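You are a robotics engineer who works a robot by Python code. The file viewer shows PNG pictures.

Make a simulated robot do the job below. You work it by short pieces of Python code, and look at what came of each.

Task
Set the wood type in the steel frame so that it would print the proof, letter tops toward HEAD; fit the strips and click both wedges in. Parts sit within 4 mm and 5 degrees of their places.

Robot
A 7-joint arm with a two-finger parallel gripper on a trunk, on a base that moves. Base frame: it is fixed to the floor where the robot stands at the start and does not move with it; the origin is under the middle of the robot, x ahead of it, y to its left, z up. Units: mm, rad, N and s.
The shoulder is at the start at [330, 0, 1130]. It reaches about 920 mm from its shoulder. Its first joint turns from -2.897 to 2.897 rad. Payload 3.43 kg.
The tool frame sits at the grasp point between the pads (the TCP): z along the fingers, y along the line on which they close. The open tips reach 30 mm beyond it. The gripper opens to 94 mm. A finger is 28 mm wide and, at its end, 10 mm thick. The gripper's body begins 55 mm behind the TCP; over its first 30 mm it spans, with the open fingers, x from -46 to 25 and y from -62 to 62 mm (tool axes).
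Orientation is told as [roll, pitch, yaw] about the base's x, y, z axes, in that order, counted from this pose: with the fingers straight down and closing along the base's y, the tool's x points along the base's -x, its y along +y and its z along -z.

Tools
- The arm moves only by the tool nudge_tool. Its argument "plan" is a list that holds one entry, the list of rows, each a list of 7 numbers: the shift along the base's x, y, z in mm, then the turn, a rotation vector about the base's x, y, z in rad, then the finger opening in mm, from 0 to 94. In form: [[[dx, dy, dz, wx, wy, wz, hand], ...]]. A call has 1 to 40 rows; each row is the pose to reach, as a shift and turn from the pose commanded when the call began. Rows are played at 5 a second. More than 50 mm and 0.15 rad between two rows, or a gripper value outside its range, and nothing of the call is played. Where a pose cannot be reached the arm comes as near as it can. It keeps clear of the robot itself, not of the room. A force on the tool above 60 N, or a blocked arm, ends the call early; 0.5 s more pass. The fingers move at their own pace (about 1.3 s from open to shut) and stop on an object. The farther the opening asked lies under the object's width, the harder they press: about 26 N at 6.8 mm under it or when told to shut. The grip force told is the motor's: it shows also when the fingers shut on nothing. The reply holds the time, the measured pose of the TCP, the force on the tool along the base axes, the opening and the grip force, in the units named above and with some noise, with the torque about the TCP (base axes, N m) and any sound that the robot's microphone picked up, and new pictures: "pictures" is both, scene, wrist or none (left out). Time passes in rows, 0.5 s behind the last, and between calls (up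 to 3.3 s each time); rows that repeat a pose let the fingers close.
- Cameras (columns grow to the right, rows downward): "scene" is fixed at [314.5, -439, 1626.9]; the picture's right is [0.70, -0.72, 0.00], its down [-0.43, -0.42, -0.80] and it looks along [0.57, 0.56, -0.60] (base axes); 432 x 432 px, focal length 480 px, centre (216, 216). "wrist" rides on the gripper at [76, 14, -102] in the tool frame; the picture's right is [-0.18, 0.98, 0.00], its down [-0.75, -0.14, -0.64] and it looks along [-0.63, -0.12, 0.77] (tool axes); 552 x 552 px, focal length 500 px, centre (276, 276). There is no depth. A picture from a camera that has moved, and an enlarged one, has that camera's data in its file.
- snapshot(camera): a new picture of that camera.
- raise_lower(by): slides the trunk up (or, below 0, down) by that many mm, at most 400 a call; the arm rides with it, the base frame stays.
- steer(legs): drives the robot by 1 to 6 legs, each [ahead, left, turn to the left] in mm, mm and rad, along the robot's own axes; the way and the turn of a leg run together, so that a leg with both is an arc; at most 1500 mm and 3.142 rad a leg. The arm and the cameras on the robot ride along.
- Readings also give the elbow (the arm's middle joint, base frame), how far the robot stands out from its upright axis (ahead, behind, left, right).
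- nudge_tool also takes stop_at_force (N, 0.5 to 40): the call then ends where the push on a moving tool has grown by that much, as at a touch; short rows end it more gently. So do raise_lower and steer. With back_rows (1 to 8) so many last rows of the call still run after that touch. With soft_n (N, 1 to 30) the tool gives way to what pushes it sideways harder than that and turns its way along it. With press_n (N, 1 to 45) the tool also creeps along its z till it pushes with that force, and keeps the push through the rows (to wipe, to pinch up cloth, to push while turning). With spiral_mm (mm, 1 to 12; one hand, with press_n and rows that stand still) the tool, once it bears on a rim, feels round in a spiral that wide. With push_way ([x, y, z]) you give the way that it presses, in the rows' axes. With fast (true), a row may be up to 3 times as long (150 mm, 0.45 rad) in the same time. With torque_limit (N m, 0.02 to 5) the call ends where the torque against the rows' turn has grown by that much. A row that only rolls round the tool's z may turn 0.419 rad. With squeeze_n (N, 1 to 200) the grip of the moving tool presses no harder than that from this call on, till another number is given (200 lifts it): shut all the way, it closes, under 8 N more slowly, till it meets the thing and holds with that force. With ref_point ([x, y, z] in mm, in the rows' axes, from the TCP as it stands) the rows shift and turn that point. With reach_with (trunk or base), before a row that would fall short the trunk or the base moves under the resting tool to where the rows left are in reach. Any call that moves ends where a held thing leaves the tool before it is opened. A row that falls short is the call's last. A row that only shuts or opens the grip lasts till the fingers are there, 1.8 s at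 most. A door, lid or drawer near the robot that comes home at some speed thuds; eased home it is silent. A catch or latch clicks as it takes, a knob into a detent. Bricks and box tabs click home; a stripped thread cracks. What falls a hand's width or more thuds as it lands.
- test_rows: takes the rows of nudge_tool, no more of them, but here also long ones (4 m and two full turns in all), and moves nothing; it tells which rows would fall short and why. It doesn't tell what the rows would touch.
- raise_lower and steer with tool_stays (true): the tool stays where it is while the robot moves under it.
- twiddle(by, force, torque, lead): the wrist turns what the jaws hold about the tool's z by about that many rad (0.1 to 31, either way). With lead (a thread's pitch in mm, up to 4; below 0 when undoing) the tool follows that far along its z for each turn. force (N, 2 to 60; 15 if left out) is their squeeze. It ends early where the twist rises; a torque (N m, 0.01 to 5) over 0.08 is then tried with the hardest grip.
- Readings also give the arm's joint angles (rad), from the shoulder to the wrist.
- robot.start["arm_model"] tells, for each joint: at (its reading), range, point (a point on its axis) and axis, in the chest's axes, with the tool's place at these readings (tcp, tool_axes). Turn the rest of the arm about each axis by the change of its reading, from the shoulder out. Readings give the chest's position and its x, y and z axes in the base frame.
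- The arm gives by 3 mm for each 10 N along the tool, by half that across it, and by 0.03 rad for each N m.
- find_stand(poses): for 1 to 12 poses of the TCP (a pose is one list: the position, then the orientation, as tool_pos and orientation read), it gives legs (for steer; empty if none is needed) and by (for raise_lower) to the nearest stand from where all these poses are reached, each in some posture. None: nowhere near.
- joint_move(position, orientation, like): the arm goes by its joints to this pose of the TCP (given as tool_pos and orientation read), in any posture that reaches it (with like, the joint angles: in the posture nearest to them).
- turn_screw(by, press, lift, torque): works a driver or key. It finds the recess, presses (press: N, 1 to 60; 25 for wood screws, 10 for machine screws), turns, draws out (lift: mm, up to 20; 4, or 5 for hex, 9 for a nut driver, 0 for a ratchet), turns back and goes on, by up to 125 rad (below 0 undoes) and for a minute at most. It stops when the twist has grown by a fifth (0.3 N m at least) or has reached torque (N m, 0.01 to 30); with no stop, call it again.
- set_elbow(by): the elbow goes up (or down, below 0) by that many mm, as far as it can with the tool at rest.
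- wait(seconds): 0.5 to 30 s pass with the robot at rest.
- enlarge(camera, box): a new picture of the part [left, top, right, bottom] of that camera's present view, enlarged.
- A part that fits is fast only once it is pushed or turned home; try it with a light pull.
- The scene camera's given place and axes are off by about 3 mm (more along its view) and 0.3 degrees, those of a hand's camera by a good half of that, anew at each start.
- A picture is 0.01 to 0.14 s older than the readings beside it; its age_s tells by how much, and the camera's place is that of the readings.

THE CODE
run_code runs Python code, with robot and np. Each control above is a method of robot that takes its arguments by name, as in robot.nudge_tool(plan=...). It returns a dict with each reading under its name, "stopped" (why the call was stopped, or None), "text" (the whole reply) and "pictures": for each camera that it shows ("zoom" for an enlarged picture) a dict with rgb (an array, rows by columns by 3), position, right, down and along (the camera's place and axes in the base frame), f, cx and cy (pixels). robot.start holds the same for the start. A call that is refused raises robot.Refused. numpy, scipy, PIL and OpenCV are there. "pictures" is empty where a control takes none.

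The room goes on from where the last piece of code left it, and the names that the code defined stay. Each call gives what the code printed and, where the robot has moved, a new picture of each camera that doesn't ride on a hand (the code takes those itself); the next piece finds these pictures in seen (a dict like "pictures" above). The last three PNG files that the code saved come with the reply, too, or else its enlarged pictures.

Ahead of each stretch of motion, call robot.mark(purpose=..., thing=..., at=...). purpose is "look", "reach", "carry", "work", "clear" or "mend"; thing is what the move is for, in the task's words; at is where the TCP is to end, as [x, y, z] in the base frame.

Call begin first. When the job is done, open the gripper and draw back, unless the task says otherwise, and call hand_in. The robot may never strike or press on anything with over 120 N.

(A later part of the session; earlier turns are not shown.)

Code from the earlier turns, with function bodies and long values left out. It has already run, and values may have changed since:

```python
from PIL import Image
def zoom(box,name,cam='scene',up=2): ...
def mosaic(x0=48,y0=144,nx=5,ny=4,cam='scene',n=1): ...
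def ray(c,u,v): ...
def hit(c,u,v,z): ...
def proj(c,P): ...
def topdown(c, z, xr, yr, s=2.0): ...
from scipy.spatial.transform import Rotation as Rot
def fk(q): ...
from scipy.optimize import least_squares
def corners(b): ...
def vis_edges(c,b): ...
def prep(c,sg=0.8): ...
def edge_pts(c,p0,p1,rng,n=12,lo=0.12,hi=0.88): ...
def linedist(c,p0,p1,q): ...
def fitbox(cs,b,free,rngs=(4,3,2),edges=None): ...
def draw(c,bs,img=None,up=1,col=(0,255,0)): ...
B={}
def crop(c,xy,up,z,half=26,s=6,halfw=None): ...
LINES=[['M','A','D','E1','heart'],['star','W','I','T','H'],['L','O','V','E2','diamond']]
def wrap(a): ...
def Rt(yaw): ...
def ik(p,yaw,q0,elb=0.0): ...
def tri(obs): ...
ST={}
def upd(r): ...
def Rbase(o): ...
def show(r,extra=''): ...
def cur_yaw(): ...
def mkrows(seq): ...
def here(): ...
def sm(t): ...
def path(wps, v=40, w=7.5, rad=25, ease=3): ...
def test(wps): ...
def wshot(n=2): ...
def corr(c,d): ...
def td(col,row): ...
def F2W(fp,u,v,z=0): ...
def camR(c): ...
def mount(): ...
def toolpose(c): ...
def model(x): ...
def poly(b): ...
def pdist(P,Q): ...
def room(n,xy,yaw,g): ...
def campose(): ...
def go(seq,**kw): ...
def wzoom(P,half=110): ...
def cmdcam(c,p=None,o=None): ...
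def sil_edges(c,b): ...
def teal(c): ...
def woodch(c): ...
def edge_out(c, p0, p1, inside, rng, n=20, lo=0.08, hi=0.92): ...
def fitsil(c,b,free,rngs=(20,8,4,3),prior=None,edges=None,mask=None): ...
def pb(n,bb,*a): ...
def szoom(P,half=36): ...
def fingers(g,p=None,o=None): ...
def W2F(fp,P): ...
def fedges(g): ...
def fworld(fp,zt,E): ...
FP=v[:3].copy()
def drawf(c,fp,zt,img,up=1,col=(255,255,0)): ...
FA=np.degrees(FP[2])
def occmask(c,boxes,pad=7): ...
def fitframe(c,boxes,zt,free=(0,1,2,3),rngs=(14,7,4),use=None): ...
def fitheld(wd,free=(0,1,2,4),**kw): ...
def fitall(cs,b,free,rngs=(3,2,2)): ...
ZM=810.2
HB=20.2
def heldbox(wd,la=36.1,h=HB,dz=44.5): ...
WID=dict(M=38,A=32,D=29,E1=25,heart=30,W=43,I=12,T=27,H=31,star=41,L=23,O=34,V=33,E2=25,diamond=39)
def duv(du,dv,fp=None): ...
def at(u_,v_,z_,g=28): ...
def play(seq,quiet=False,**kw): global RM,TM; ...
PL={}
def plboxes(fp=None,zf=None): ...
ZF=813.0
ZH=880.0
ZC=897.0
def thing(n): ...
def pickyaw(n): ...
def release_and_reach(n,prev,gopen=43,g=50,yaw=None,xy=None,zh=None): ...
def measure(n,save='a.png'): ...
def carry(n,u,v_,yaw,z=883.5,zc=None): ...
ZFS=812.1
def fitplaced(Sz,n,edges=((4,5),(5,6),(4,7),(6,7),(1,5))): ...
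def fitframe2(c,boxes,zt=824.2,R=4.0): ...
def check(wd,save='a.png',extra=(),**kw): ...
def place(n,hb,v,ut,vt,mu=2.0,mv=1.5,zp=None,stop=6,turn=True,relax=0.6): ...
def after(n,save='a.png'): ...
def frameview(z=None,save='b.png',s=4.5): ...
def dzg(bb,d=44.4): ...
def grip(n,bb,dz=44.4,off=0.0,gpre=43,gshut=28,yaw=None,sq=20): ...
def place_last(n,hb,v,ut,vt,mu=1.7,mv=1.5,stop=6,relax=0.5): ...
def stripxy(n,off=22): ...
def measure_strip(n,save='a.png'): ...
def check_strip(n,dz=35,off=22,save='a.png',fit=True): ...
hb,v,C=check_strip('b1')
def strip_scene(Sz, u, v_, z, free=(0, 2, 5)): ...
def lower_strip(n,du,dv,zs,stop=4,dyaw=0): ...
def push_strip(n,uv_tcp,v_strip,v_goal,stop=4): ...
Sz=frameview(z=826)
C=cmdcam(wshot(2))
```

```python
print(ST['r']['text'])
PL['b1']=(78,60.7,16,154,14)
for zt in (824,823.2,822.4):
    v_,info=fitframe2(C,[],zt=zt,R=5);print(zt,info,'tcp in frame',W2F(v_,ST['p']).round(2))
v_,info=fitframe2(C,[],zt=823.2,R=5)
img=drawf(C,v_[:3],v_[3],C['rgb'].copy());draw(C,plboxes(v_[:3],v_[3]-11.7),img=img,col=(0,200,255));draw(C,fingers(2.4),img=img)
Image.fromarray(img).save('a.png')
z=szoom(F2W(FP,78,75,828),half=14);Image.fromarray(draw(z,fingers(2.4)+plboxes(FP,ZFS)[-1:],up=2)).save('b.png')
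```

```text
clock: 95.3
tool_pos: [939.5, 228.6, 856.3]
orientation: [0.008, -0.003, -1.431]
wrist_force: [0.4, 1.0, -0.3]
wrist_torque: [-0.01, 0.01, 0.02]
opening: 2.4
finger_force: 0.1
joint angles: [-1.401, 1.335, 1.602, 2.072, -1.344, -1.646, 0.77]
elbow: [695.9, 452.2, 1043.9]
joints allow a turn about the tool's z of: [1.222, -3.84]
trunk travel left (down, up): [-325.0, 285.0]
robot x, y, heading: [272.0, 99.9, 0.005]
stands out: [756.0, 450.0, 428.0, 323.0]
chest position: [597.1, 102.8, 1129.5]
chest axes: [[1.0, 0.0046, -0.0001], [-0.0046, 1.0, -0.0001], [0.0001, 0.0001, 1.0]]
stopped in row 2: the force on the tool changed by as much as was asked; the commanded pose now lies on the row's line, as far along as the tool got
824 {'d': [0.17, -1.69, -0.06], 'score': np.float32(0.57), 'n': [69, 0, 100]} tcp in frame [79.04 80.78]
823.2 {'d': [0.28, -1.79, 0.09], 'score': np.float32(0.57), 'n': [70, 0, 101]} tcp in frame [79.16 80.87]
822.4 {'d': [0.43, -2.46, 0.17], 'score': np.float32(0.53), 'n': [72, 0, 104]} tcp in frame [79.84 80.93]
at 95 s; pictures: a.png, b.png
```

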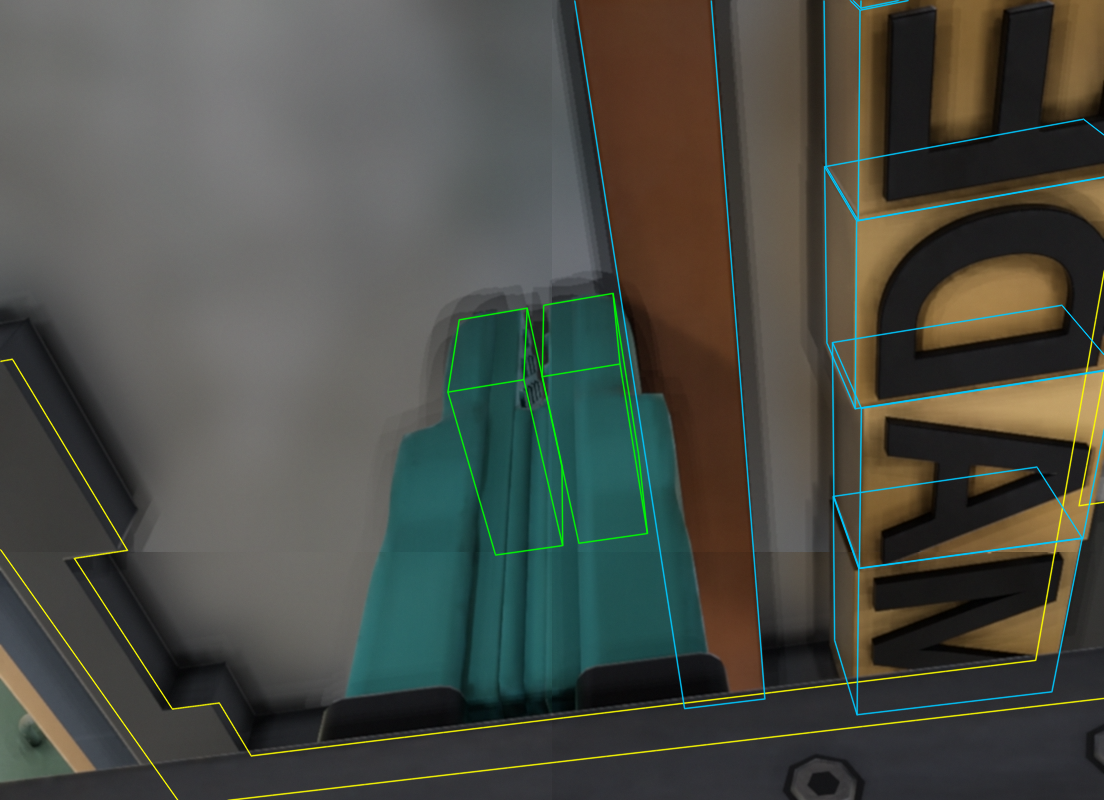

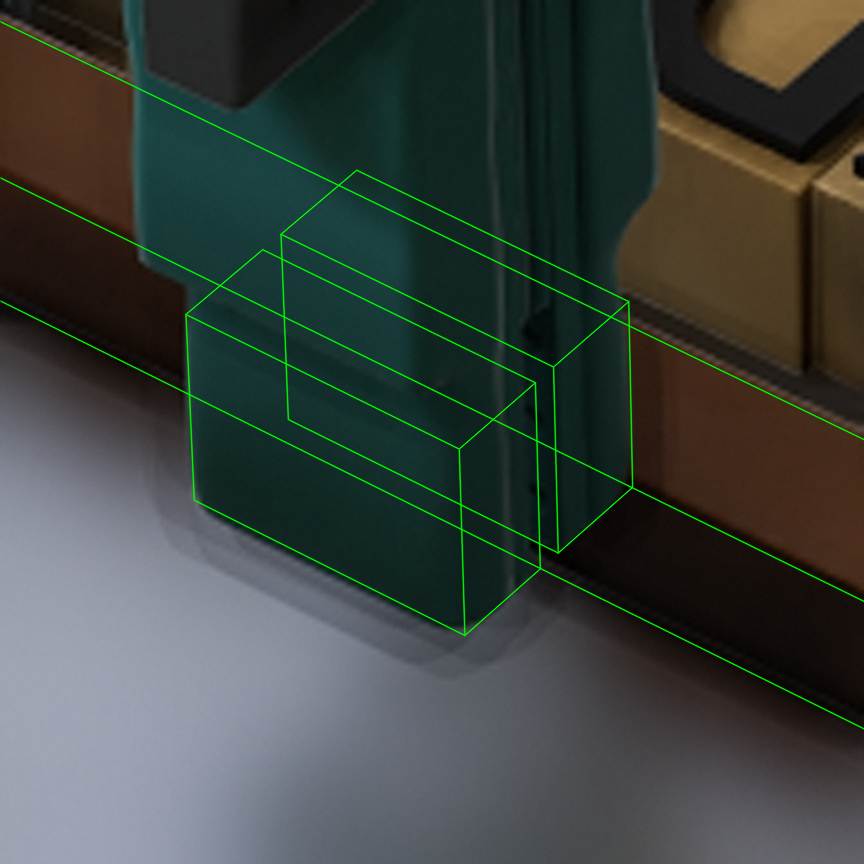

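```python
def rel(uv0,pts,g):
    p0=ST['p'].copy();y0=cur_yaw();out=[]
    for q in pts:
        p=p0+duv(q[0]-uv0[0],q[1]-uv0[1]);out.append(np.array([p[0],p[1],q[2],y0,g]))
    return out
robot.mark(purpose='mend',thing='brown strip',at=list(ST['p']+duv(0,-16)+[0,0,-10]))
pts=[(79,82,859),(78.5,86,859),(78,88,856),(78,88,852),(78,87,849),(78,84,847.5)]+[(78,x,847.3) for x in (80,76,72,69,67,66,65.3,64.7,64.1,63.5,62.9,62.3)]
r=go(rel((79.2,80.9),pts,2),stop_at_force=4)
Sz=frameview(z=826)
C=cmdcam(wshot(2));PL['b1']=(78,44.3,16,154,14)
v_,info=fitframe2(C,[],zt=823.2,R=5);print(info,'tcp in frame',W2F(v_,ST['p']).round(2))
img=drawf(C,v_[:3],v_[3],C['rgb'].copy());draw(C,plboxes(v_[:3],v_[3]-11.7),img=img,col=(0,200,255))
Image.fromarray(img).save('a.png')
```

```text
t 99.6 pos [955.6 228.4 846.6] err [ 0.    0.    0.   -0.24 -0.51  0.13] F [-2.9, -1.0, 0.7] T [-0.02, 0.06, 0.0] open 2.4 0.2 q [-1.36  1.32  1.61  2.01 -1.32 -1.64  0.8 ]
   >> stopped in row 18: the force on the tool changed by as much as was asked; the commanded pose now lies on the row's line, as far along as the tool got
{'d': [0.08, -1.54, 0.2], 'score': np.float32(0.59), 'n': [7, 8, 67]} tcp in frame [76.74 64.02]
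at 100 s; pictures: scene, b.png, a.png
```

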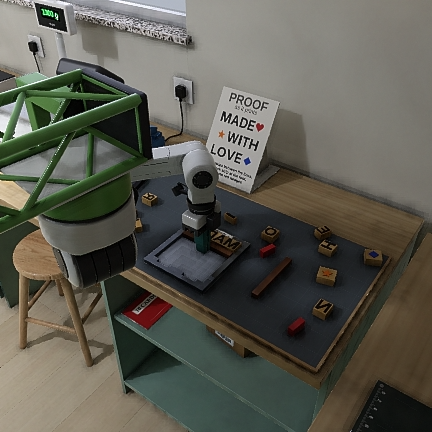

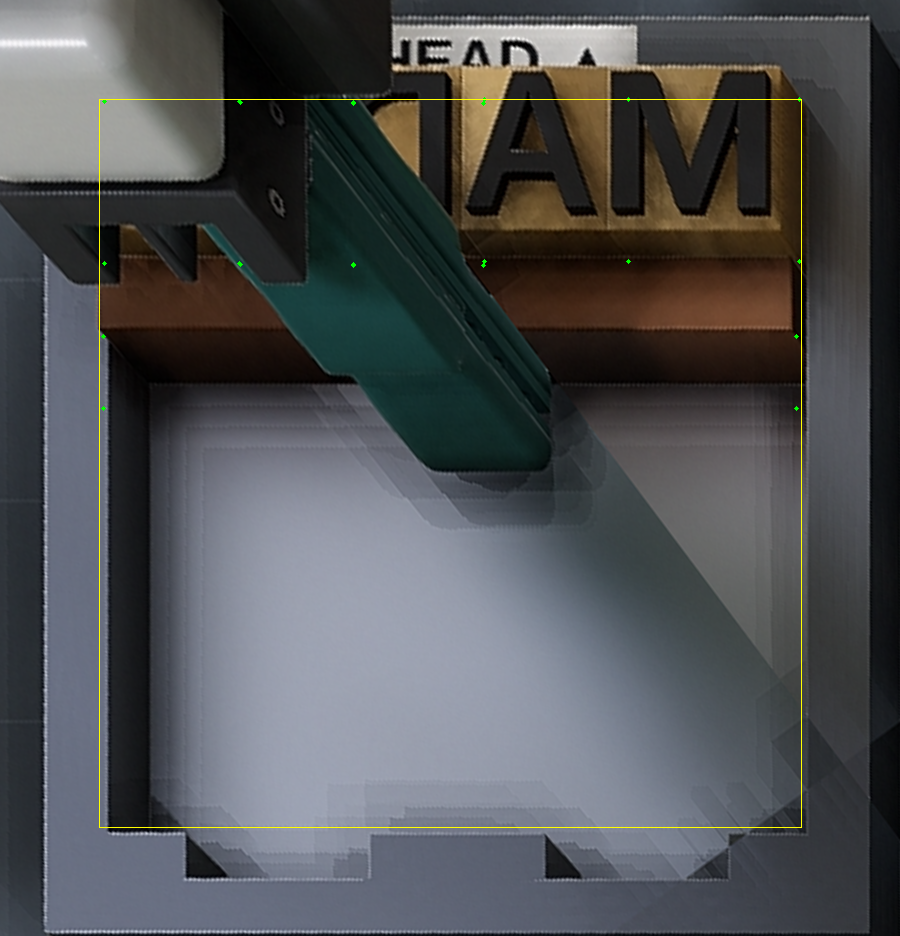

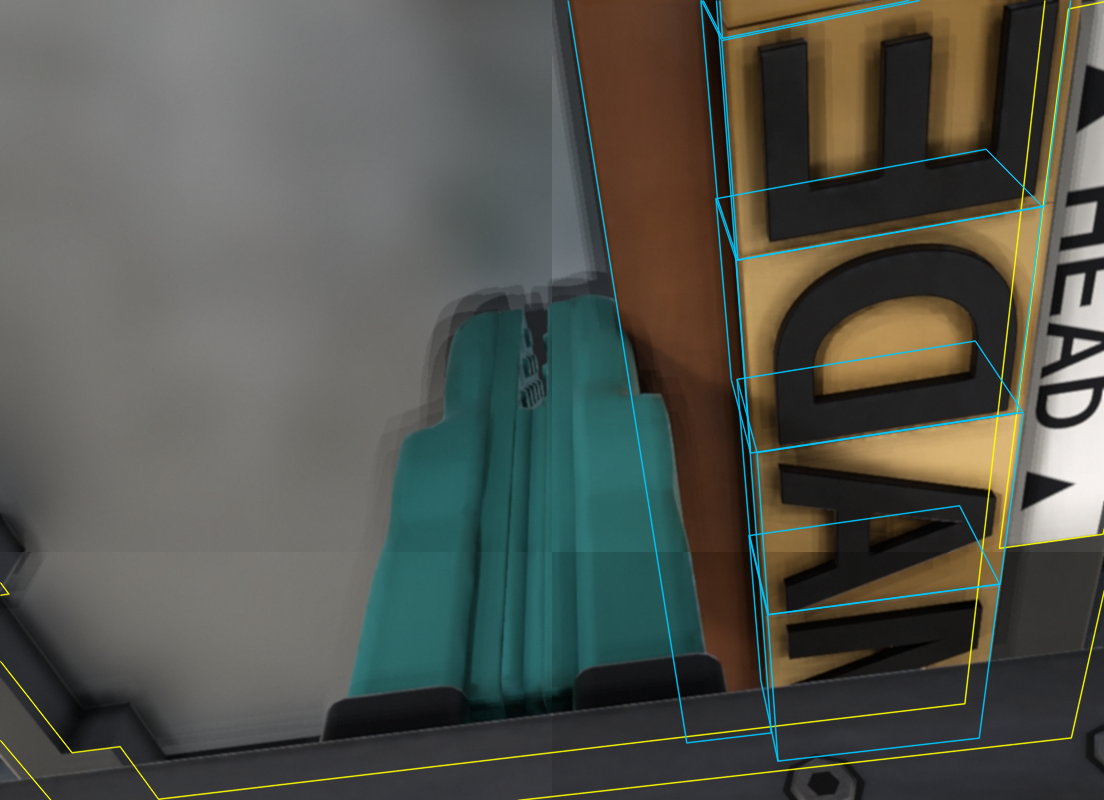

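```python
for n in LINES[0]:
    n='E2' if n=='E1' else n
    PL[n]=(PL[n][0],18.05,36,PL[n][3],HB)
PL['b1']=(78,44.1,16,154,14)
def leave_and_reach(n,prev,g=50,yaw=None,xy=None,zh=None,back=4):
    p0=ST['p'].copy();y0=cur_yaw();b=B[n];yw=pickyaw(n) if yaw is None else yaw;xy=b[:2] if xy is None else xy;zh=zh or ZH
    q=p0+duv(0,back)
    robot.mark(purpose='reach',thing=thing(n),at=[xy[0],xy[1],ZM+44.5])
    return go(path([[q[0],q[1],p0[2]+3,y0,2],[q[0],q[1],p0[2]+25,y0,2],[q[0],q[1],ZC,y0,6],[xy[0],xy[1],ZC+5,yw,g],[xy[0],xy[1],zh,yw,g]],rad=22))
leave_and_reach('star','b1')
bb,e,nw=measure('star')
Sz=frameview()
for n in PL:
    if n in WID: print(n,np.round(fitplaced(Sz,n,edges=((4,5),(5,6),(4,7),(6,7))),2))
```

```text
t 102.9 pos [1092.6  -54.3  879.7] err [ 2.79 -0.09 -0.27  0.05 -0.59  0.02] F [-0.4, 0.5, 0.2] T [0.0, 0.01, 0.0] open 49.8 0.1 q [-0.48  1.37  1.46  1.51 -1.35 -1.66  0.17]
star [1087.98  -54.46] 22.45 [ 36.1   40.8  811.52  20.2 ] [  0.24 120.  ]
   moved [-1.82 -0.2 ] 0.06
M [19.83 17.39 -0.15]
A [54.71 17.28  0.14]
D [85.34 17.46 -0.64]
E2 [112.48  17.68   0.12]
heart [140.14  17.03  -0.5 ]
at 103 s; pictures: scene, a.png, b.png
```

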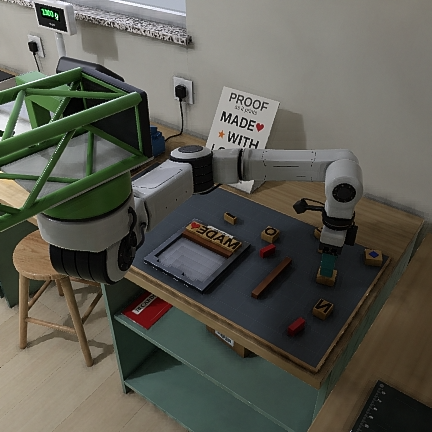

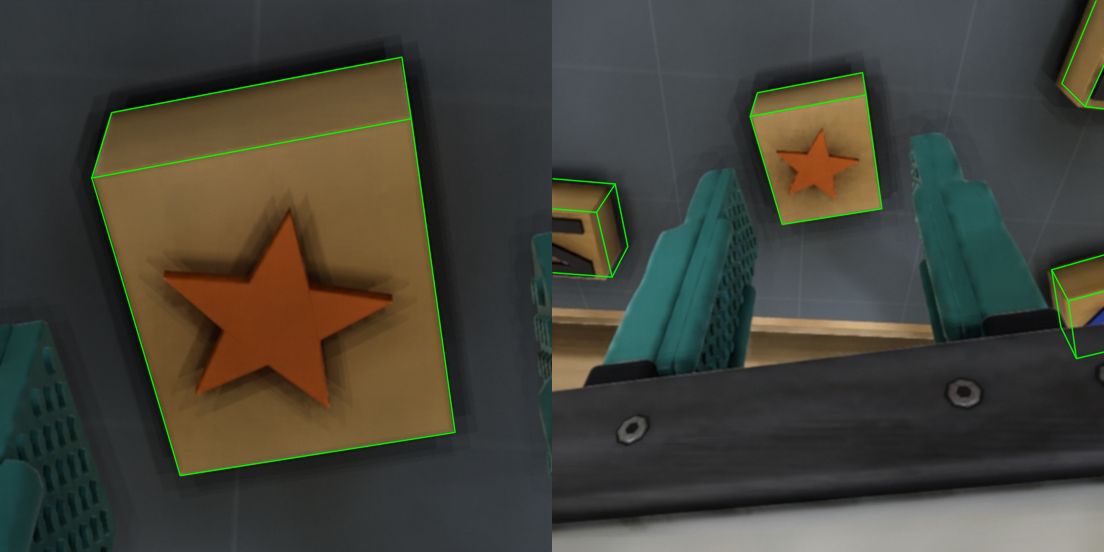

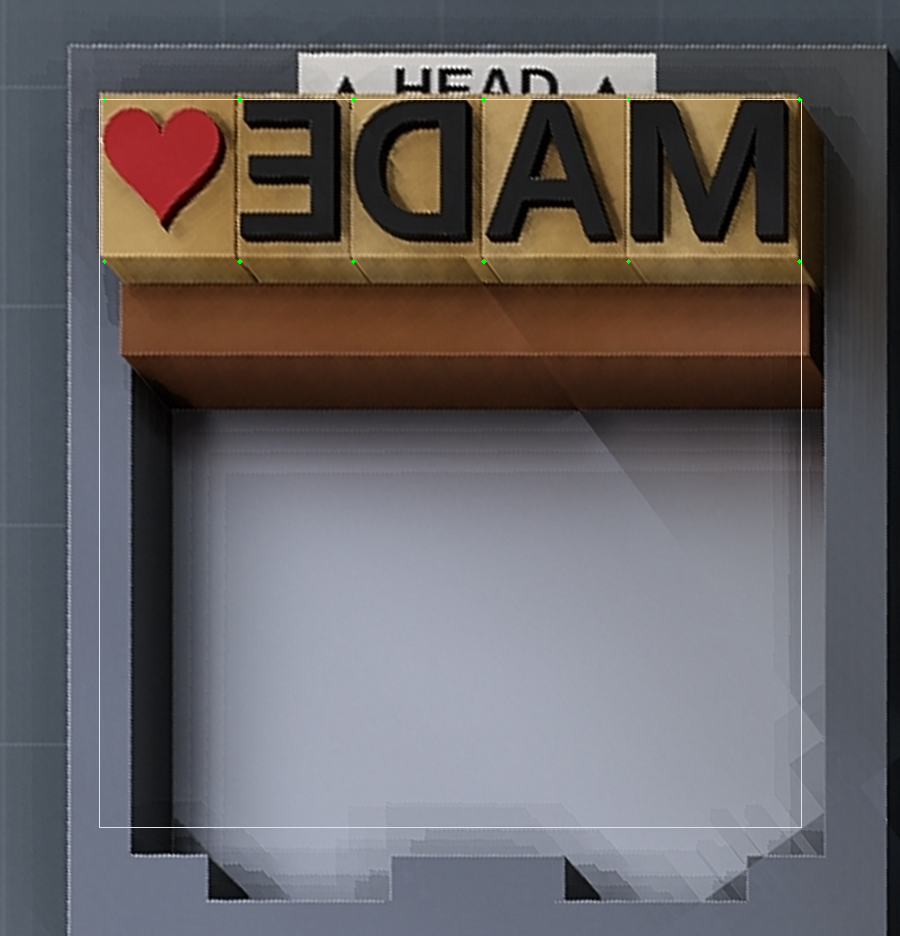

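```python
ST['o']=(Rot.from_rotvec(np.radians([0,-0.55,0]))*Rbase(ST['o'])).as_euler('xyz')
ST['p'][0]+=1.0
ZFS=813.0;RIM=10.7
PL.update(M=(19.2,18.05,36,38,HB),A=(54.2,18.05,36,32,HB),D=(84.7,18.05,36,29,HB),E2=(111.8,18.05,36,25,HB),heart=(139.5,18.05,36,30,HB))
import inspect
_ff=fitframe2
def plboxes(fp=None,zf=None):
    fp=FP if fp is None else fp;zf=ZF if zf is None else zf
    return [np.array([*F2W(fp,u,v_)[:2],fp[2],la,lb,zf,h]) for u,v_,la,lb,h in PL.values()]
_pl=plboxes
def fitframe3(c,boxes,zs=(822.2,823.0,823.8),R=4):
    global plboxes
    plboxes=lambda fp=None,zf=None:_pl(fp,zf+11.5-RIM)
    try: out=[_ff(c,boxes,zt=z_,R=R) for z_ in zs]
    finally: plboxes=_pl
    sc=[float(o[1]['score'])-0.03*((z_-823)/0.8)**2 for o,z_ in zip(out,zs)];i=int(np.argmax(sc))
    return out[i][0],dict(z=zs[i],d=out[i][1]['d'],sc=np.round(sc,2).tolist(),n=out[i][1]['n'])
def overlay(C,v,hb,save):
    img=drawf(C,v[:3],v[3],C['rgb'].copy());draw(C,plboxes(v[:3],v[3]-RIM),img=img,col=(0,200,255))
    Image.fromarray(draw(C,[hb] if hb is not None else [],img=img)).save(save)
def check(wd,save='a.png',off=0,**kw):
    C=cmdcam(wshot(2));hb=heldbox(wd,dz=45,**kw);hb[:2]+=Rbase(ST['o']).apply([off,0,0])[:2]
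    z=cmdcam(wzoom([*hb[:2],hb[5]+12],half=100));hb,e,nw=fitsil(z,hb,[0,1,2,5],rngs=(20,8,4,3),prior=[5,5,0.1,0.3,1,0.5,0.5])
    v,info=fitframe3(C,[hb])
    ST['inh']=Rbase(ST['o']).inv().apply([*(hb[:2]-ST['p'][:2]),hb[5]-ST['p'][2]])
    print('held in tool',ST['inh'].round(2),'e',round(e,2),round(nw),'| frame',info)
    print('centre in frame',W2F(v,hb[:2]).round(2),'yaw',round(wrap(np.degrees(hb[2]-v[2])*2)/2,2),'bottom over floor',round(hb[5]-v[3]+RIM,2))
    overlay(C,v,hb,save);return hb,v,C
def after(n,save='a.png'):
    C=cmdcam(wshot(2));hb=heldbox(WID[n]);hb[:2]+=Rbase(ST['o']).apply([*ST['inh'][:2],0])[:2];hb[5]=ST['p'][2]+ST['inh'][2]
    v,info=fitframe3(C,[hb]);q=W2F(v,hb[:2]);print('now in frame',q.round(2),info)
    overlay(C,v,hb,save);return q
bb,e,nw=measure('star')
r=grip('star',bb,dz=44.8,off=0.3)
assert 33<r['opening']<37
carry('star',20.5+2.5,72,FA-90)
hb,v,C=check(41)
```

```text
star [1089.5   -54.53] 22.28 [ 36.1   40.82 811.4   20.2 ] [  0.24 120.  ]
   moved [-0.31 -0.28] -0.1
t 105.3 pos [1088.5  -53.6  854.8] err [-1.53  1.28 -0.97 -0.03 -0.02  0.18] F [-0.6, -0.7, 0.3] T [0.02, 0.02, -0.01] open 35.3 17.6 q [-0.48  1.33  1.48  1.5  -1.32 -1.64  0.18]
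t 108.1 pos [953.6 177.1 882.2] err [-1.29  1.48 -1.32  0.14  0.04  0.17] F [-0.6, -0.9, -0.7] T [0.0, -0.02, -0.02] open 35.3 18.3 q [-1.24  1.35  1.54  2.08 -1.39 -1.71  0.61]
held in tool [ -0.21   0.04 -44.36] e 0.24 84 | frame {'z': 823.8, 'd': [1.47, -1.05, -0.42], 'sc': [0.73, 0.87, 0.88], 'n': [87, 7, 49]}
centre in frame [24.79 73.51] yaw 0.2 bottom over floor 25.76
at 108 s; pictures: scene, a.png
```

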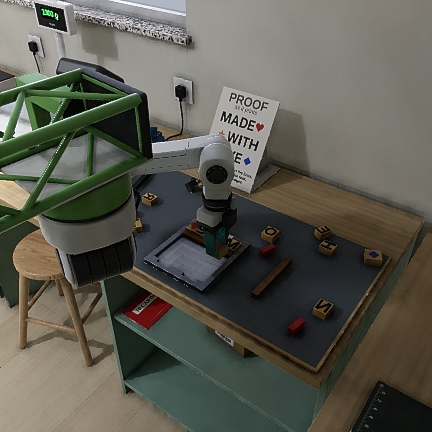

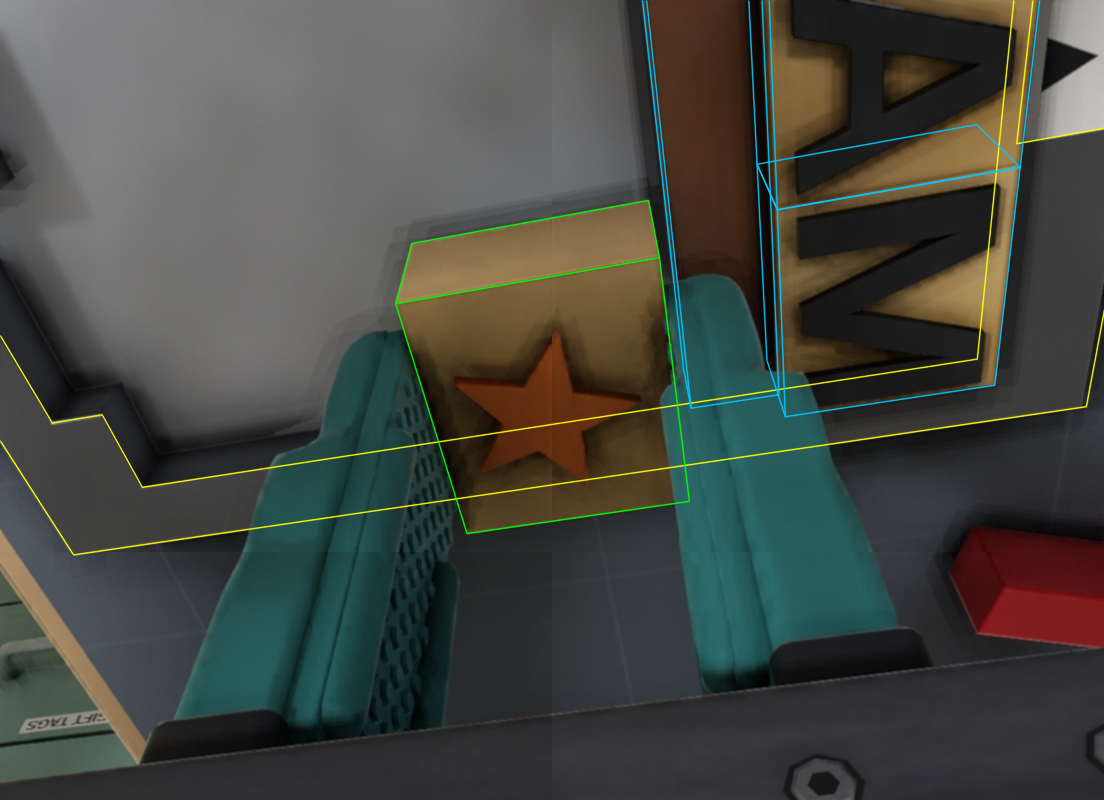

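```python
place('star',hb,v,20.7,70.3,zp=858.6,relax=0.3,mu=2.2,mv=1.8)
q=after('star')
```

```text
zp 858.6
t 110.2 pos [957.5 172.7 858.6] err [-0.53 -0.02  0.03  0.2   0.05  0.28] F [-1.2, 3.3, 1.4] T [0.09, 0.06, -0.1] open 35.3 18.0 q [-1.23  1.31  1.58  2.06 -1.34 -1.69  0.62]
now in frame [20.79 70.19] {'z': 823.8, 'd': [1.06, -0.8, -0.58], 'sc': [0.8, 0.87, 0.91], 'n': [85, 3, 49]}
at 110 s; pictures: scene, a.png
```

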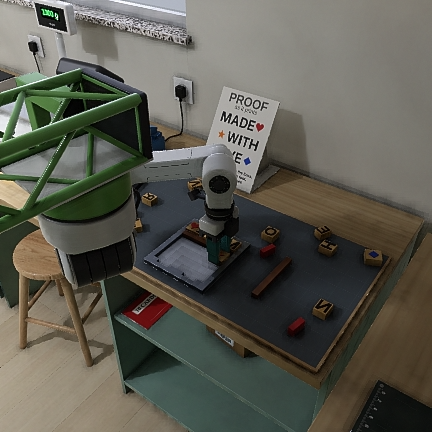

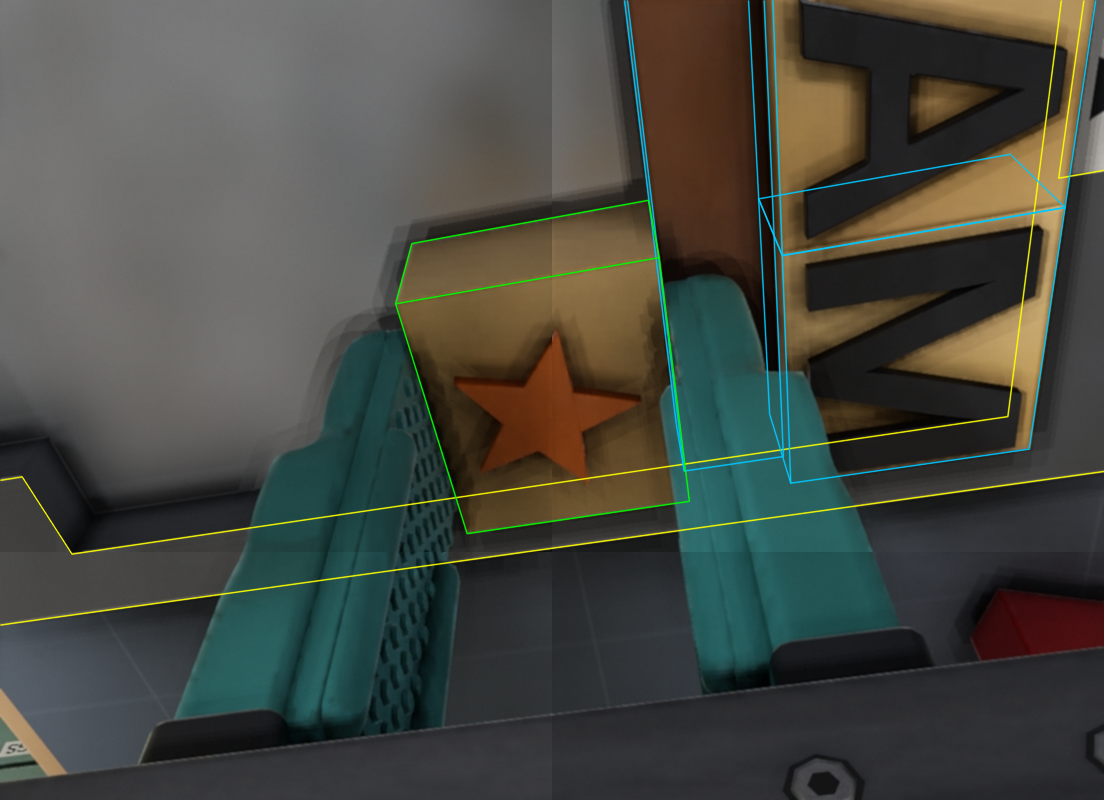

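```python
PL['star']=(20.55,70.2,36,41,HB)
release_and_reach('W','star',gopen=41)
bb,e,nw=measure('W')
Sz=frameview()
print(np.round(fitplaced(Sz,'star'),2))
```

```text
t 115.4 pos [818.3 429.9 879.9] err [-1.47 -0.79 -0.09 -0.08 -0.    0.13] F [-0.4, -0.7, -0.9] T [0.03, 0.01, 0.0] open 50.0 0.0 q [-1.97  1.35  1.52  1.97 -1.39 -1.7  -0.16]
W [820.43 430.25] 100.49 [ 36.1   42.88 810.22  20.2 ] [  0.23 120.  ]
   moved [ 0.68 -0.48] 0.02
[20.65 70.37  0.11]
at 115 s; pictures: scene, a.png, b.png
```

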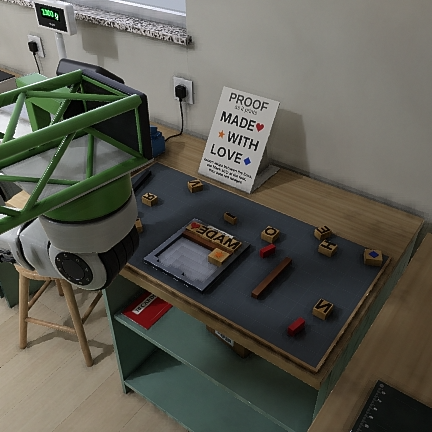

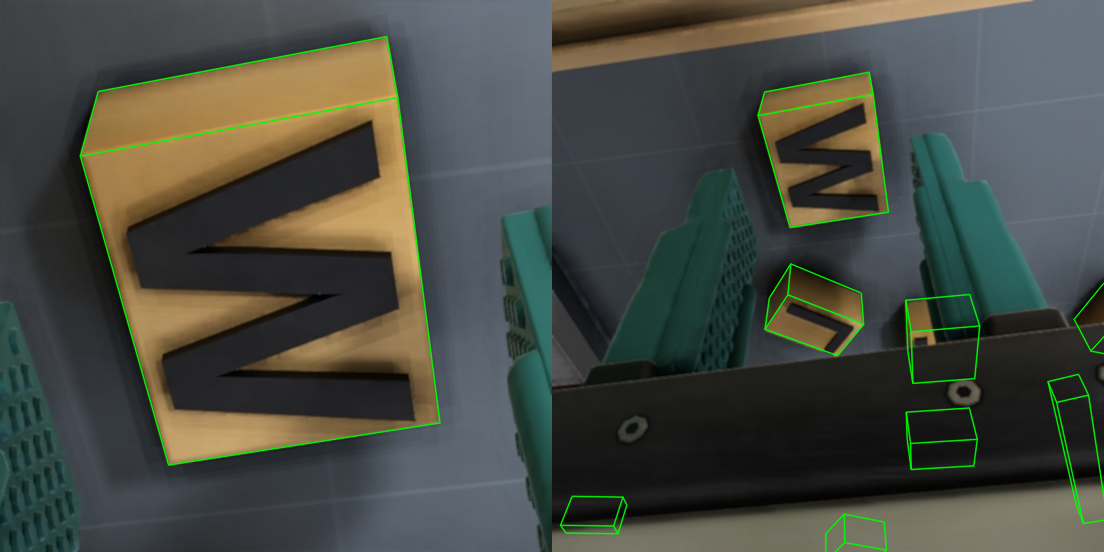

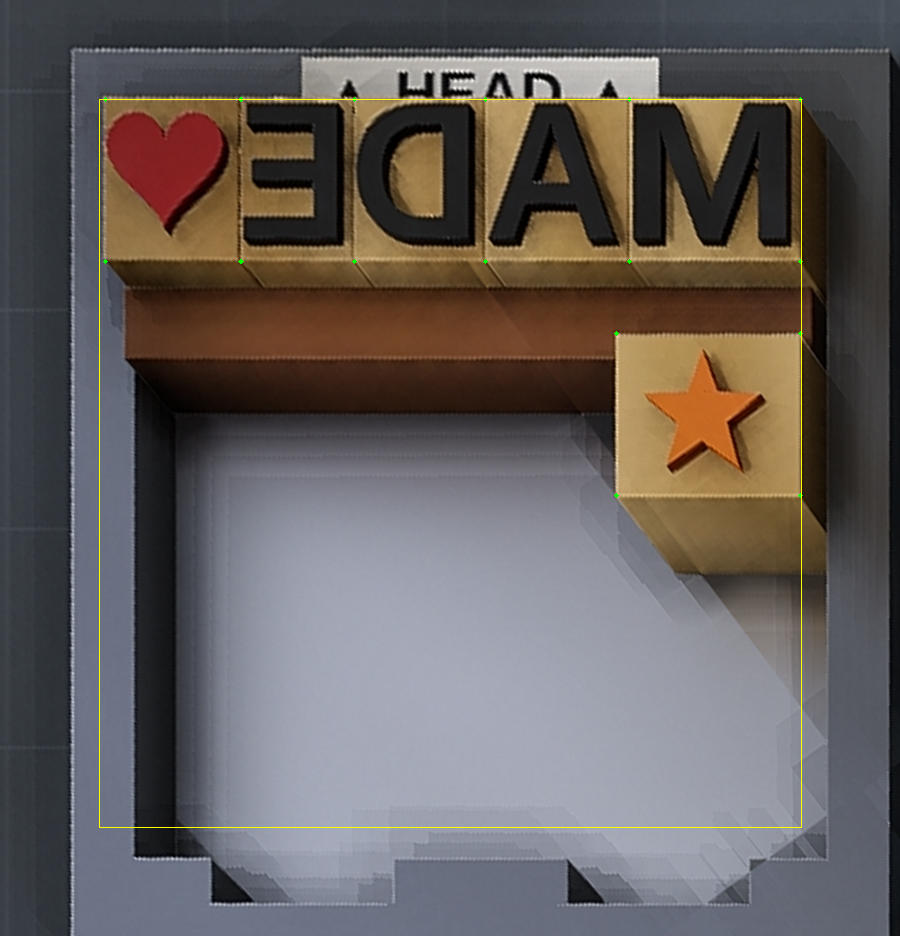

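```python
r=grip('W',bb,dz=44.8,off=0.3)
assert 33<r['opening']<37
carry('W',41+21.5+2.5,72,FA-90)
hb,v,C=check(43)
```

```text
t 117.0 pos [820.1 430.5 855.5] err [ 0.01  0.5   0.31 -0.1   0.08  0.01] F [-0.6, 0.7, 0.7] T [-0.01, -0.03, -0.01] open 35.2 19.1 q [-1.97  1.32  1.58  1.95 -1.34 -1.66 -0.15]
t 121.1 pos [947.  216.9 883.4] err [-2.19 -0.34 -0.12 -0.33 -0.11  0.24] F [-0.2, 0.5, -0.4] T [0.01, -0.02, -0.04] open 35.3 18.0 q [-1.35  1.41  1.58  2.06 -1.43 -1.64  0.72]
held in tool [ -0.82   0.02 -45.44] e 0.24 75 | frame {'z': 823.0, 'd': [1.84, -1.1, -0.52], 'sc': [0.65, 0.84, 0.82], 'n': [168, 21, 94]}
centre in frame [67.15 73.92] yaw 0.21 bottom over floor 25.75
at 121 s; pictures: scene, a.png
```

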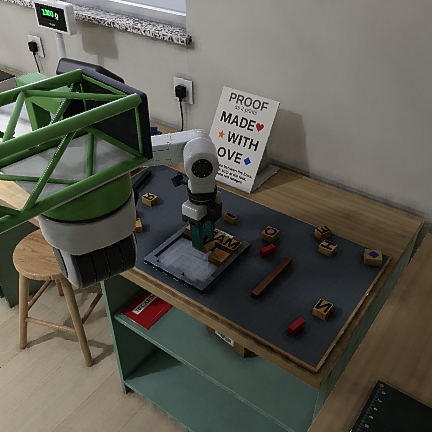

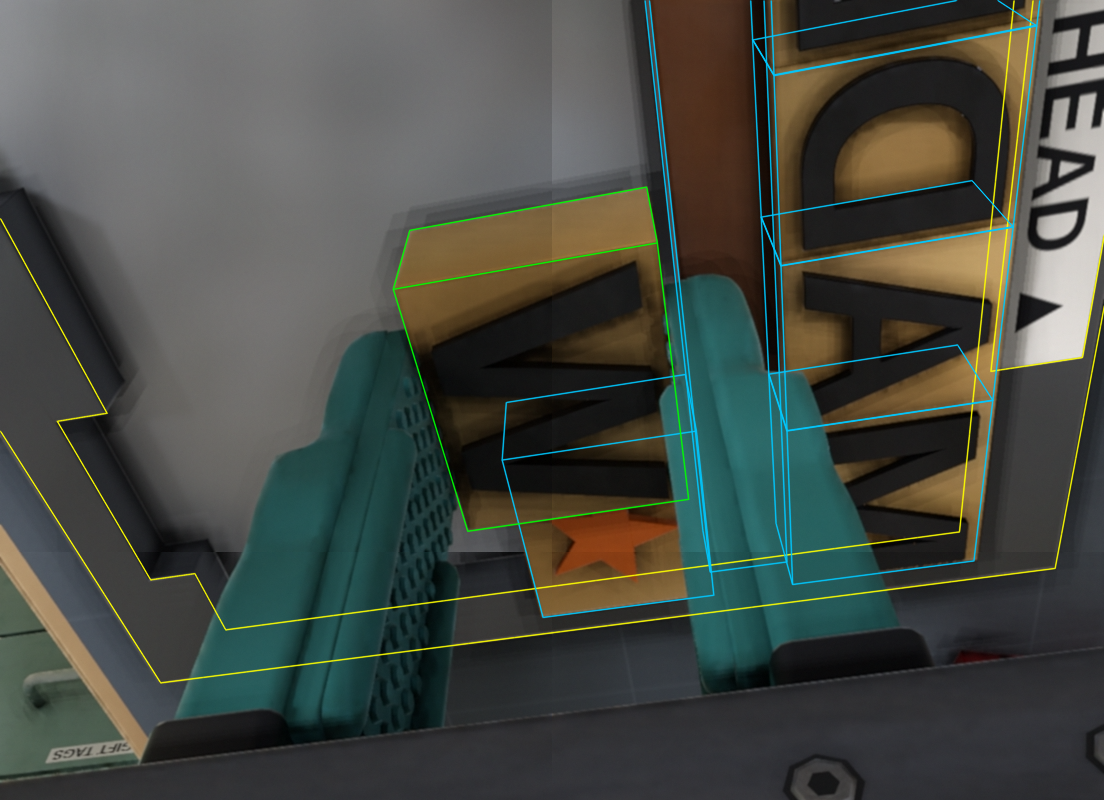

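```python
place('W',hb,v,41.1+21.5+0.2,70.3,zp=858.2,relax=0.35,mu=2.2,mv=1.8)
q=after('W')
```

```text
zp 858.2
t 123.1 pos [951.6 214.3 858.7] err [-0.82  0.99  0.45 -0.2   0.09  0.22] F [-1.4, 1.8, 0.8] T [0.06, 0.09, -0.08] open 35.3 18.5 q [-1.33  1.37  1.62  2.04 -1.38 -1.62  0.73]
now in frame [63.31 70.26] {'z': 823.0, 'd': [1.1, -1.61, -0.69], 'sc': [0.55, 0.88, 0.87], 'n': [44, 5, 70]}
at 123 s; pictures: scene, a.png
```

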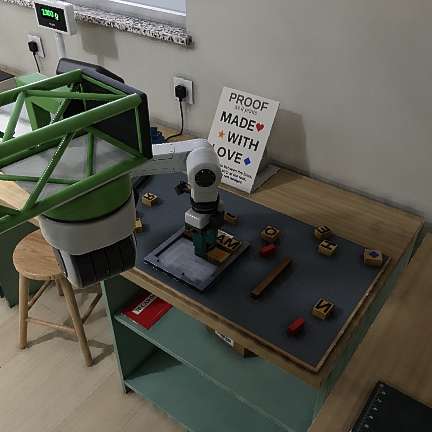

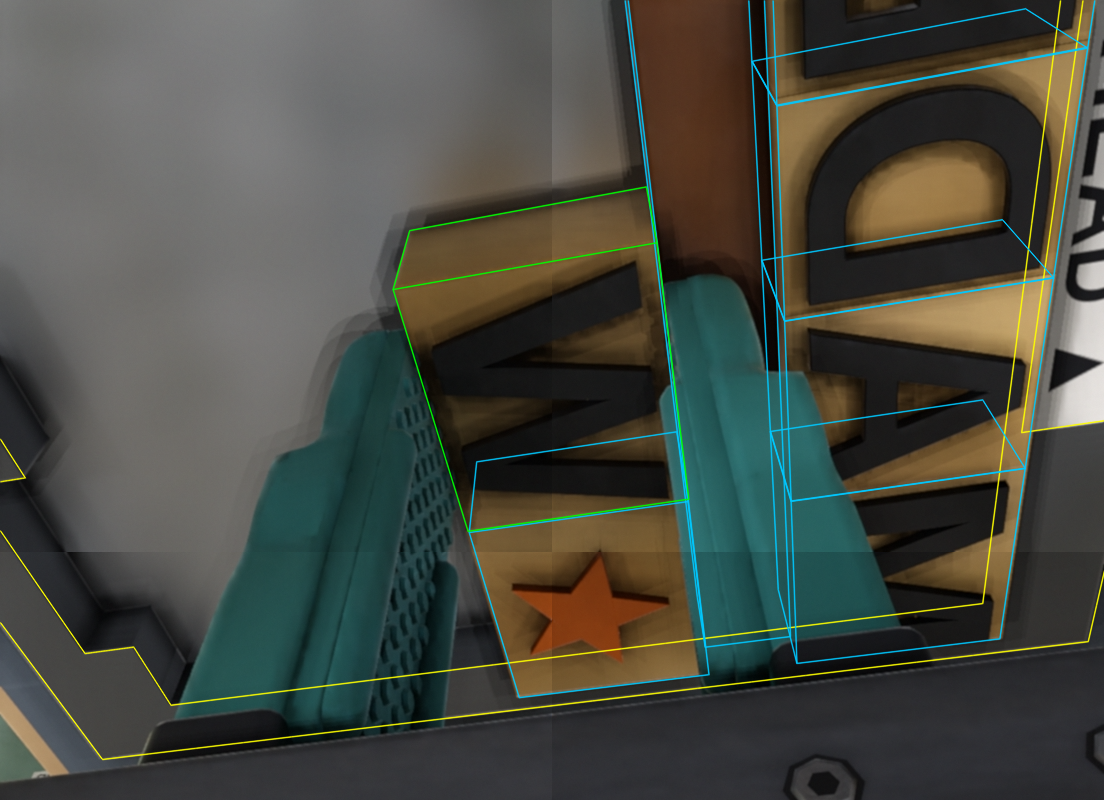

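```python
PL['W']=(62.9,70.2,36,43,HB)
def offxy(n,off): a=np.radians(pickyaw(n));return B[n][:2]+off*np.array([np.cos(a),np.sin(a)])
release_and_reach('I','W',gopen=41,xy=offxy('I',-7.5))
bb,e,nw=measure('I')
Sz=frameview()
print(np.round(fitplaced(Sz,'W'),2))
```

```text
t 127.7 pos [1089.9  264.9  879.9] err [-0.12  0.18 -0.09 -0.02  0.15  0.11] F [-0.4, -0.2, 0.0] T [-0.01, 0.01, 0.02] open 50.2 0.0 q [-1.1   1.38  1.47  1.5  -1.37 -1.66 -0.35]
I [1096.26  264.24] 88.5 [ 36.1   11.81 810.24  20.2 ] [  0.24 120.  ]
   moved [-1.24 -0.27] 0.24
[62.63 69.91 -0.04]
at 128 s; pictures: scene, a.png, b.png
```

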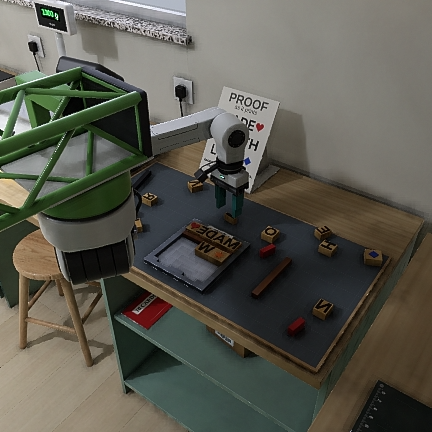

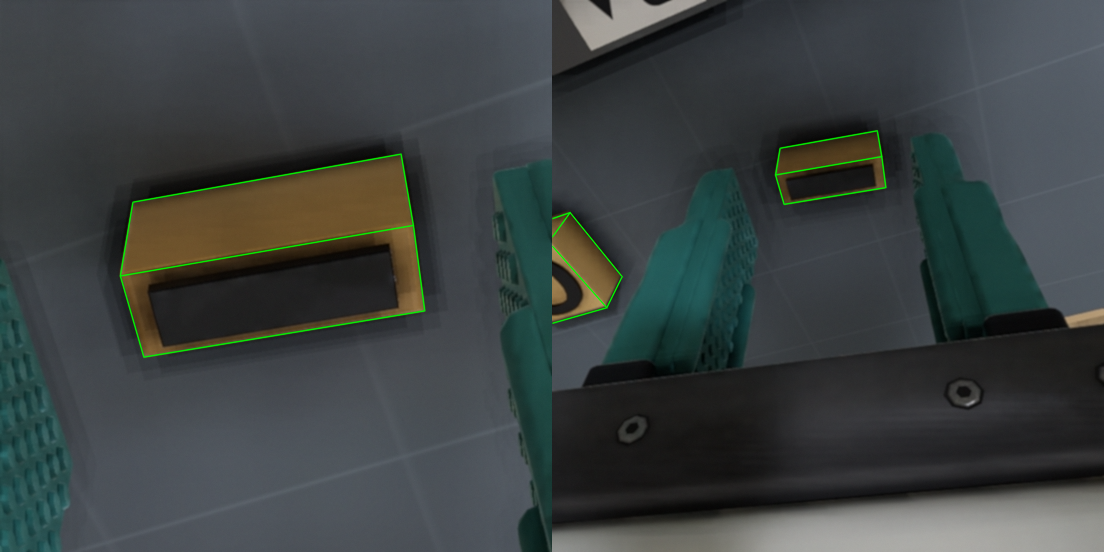

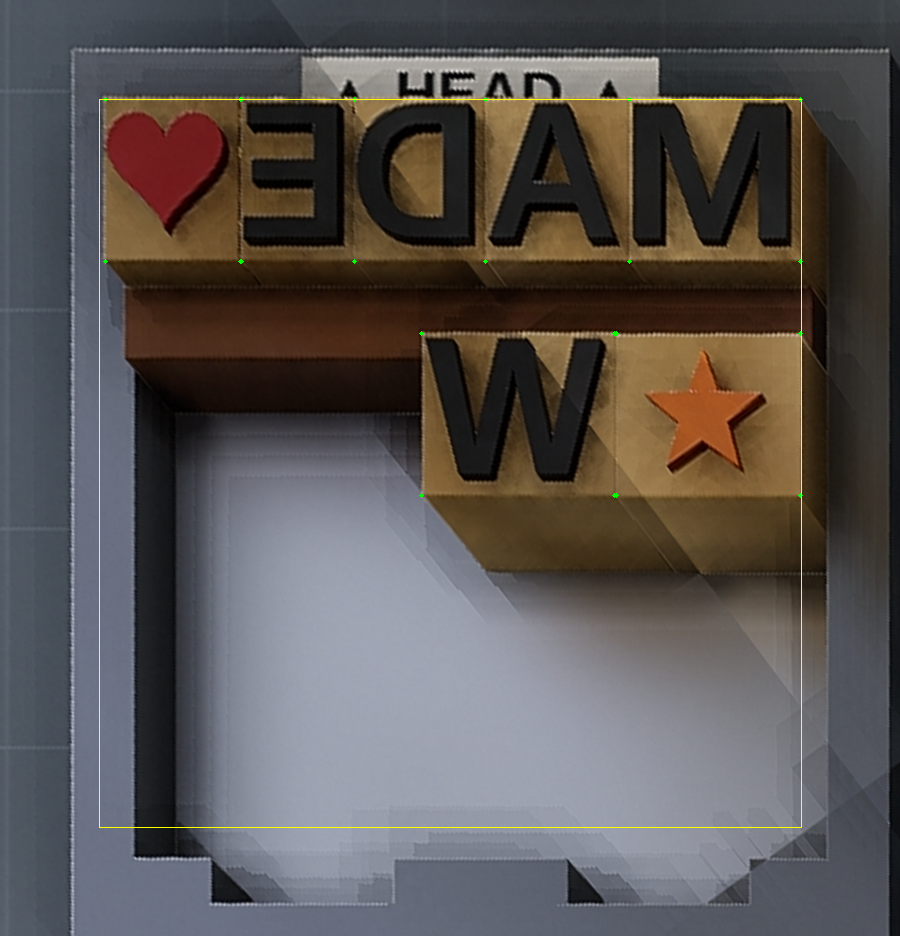

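```python
PL['W']=(62.6,70.1,36,43,HB)
r=grip('I',bb,dz=44.8,off=-7.6)
assert 32<r['opening']<37
carry('I',84.1+6+7.8+2,71.5,FA-90.2)
hb,v,C=check(12,off=7.7)
```

```text
t 130.3 pos [1089.6  264.2  855.6] err [ 1.   -0.33  0.47 -0.08  0.37  0.36] F [0.5, 0.0, 0.0] T [0.01, 0.03, -0.01] open 35.1 17.6 q [-1.1   1.34  1.49  1.49 -1.33 -1.64 -0.35]
t 134.0 pos [943.5 251.5 884.6] err [-1.47 -0.38  1.11  0.02  0.13  0.3 ] F [-0.9, 0.4, -1.1] T [0.0, 0.02, 0.02] open 35.1 18.1 q [-1.42  1.41  1.57  2.03 -1.43 -1.65  0.83]
held in tool [  7.96  -0.43 -46.98] e 0.06 50 | frame {'z': 823.0, 'd': [1.09, -0.84, -0.42], 'sc': [0.87, 0.96, 0.71], 'n': [146, 50, 85]}
centre in frame [92.91 73.01] yaw 0.38 bottom over floor 24.31
at 134 s; pictures: scene, a.png
```

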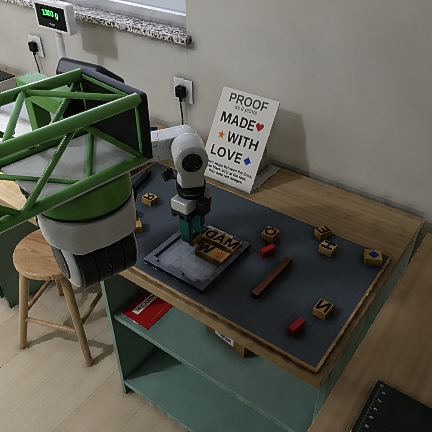

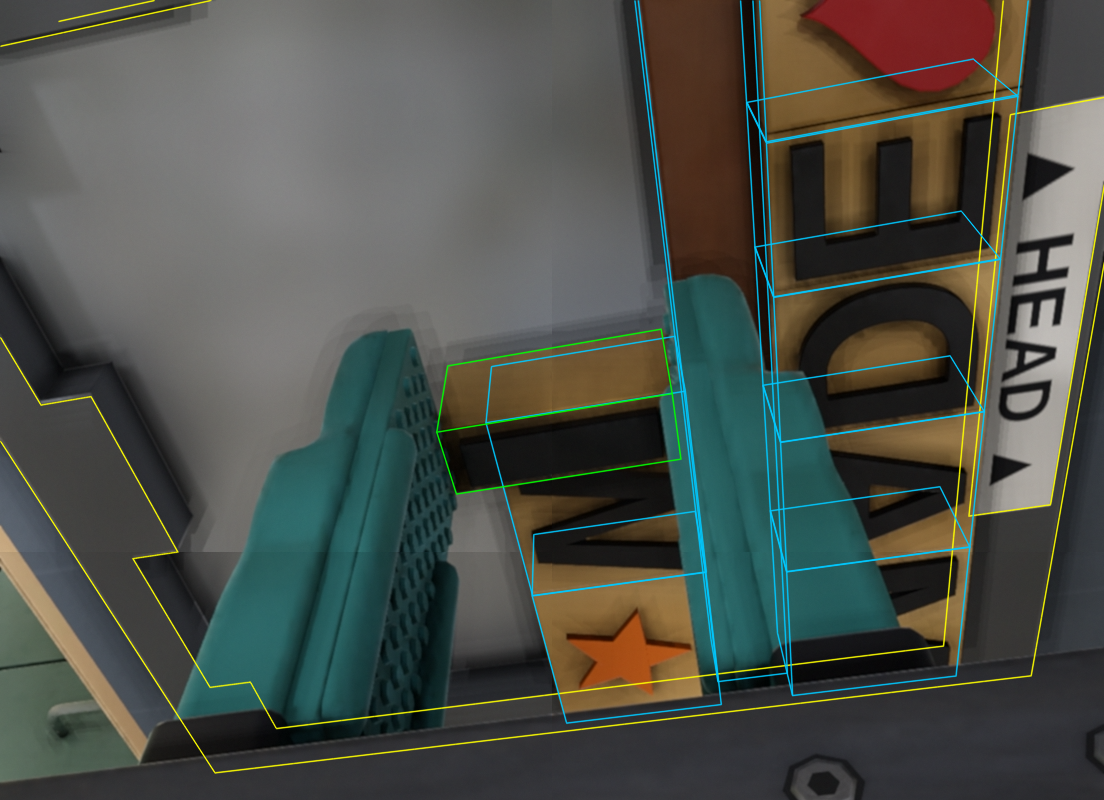

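```python
z=cmdcam(wzoom([*hb[:2],hb[5]+12],half=80));h2=hb.copy();h2[5]=ST['p'][2]-45.3
h2,e,nw=fitsil(z,h2,[0,1,2],rngs=(10,5,3));ST['inh']=Rbase(ST['o']).inv().apply([*(h2[:2]-ST['p'][:2]),h2[5]-ST['p'][2]]);print(ST['inh'],e,W2F(v,h2[:2]))
Image.fromarray(draw(z,[h2],up=1.5)).save('b.png')
h2[:2]+=Rbase(ST['o']).apply([0,-ST['inh'][1],0])[:2];ST['inh'][1]=0
place('I',h2,v,84.1+6+0.3,70.3,zp=857.9,relax=0.35,mu=2.2,mv=1.6)
q=after('I')
```

```text
[  7.04119834  -0.05458082 -45.3       ] 0.22331074315851385 [93.82235693 72.63398799]
zp 857.9
t 136.1 pos [947.1 250.7 858.3] err [0.   2.05 0.36 0.17 0.23 0.  ] F [-1.1, 1.3, 0.6] T [0.09, 0.02, 0.04] open 35.1 18.1 q [-1.41  1.37  1.61  2.01 -1.37 -1.62  0.85]
now in frame [91.69 70.15] {'z': 823.0, 'd': [0.6, -2.11, -0.27], 'sc': [0.67, 0.94, 0.74], 'n': [63, 10, 74]}
at 136 s; pictures: scene, b.png, a.png
```

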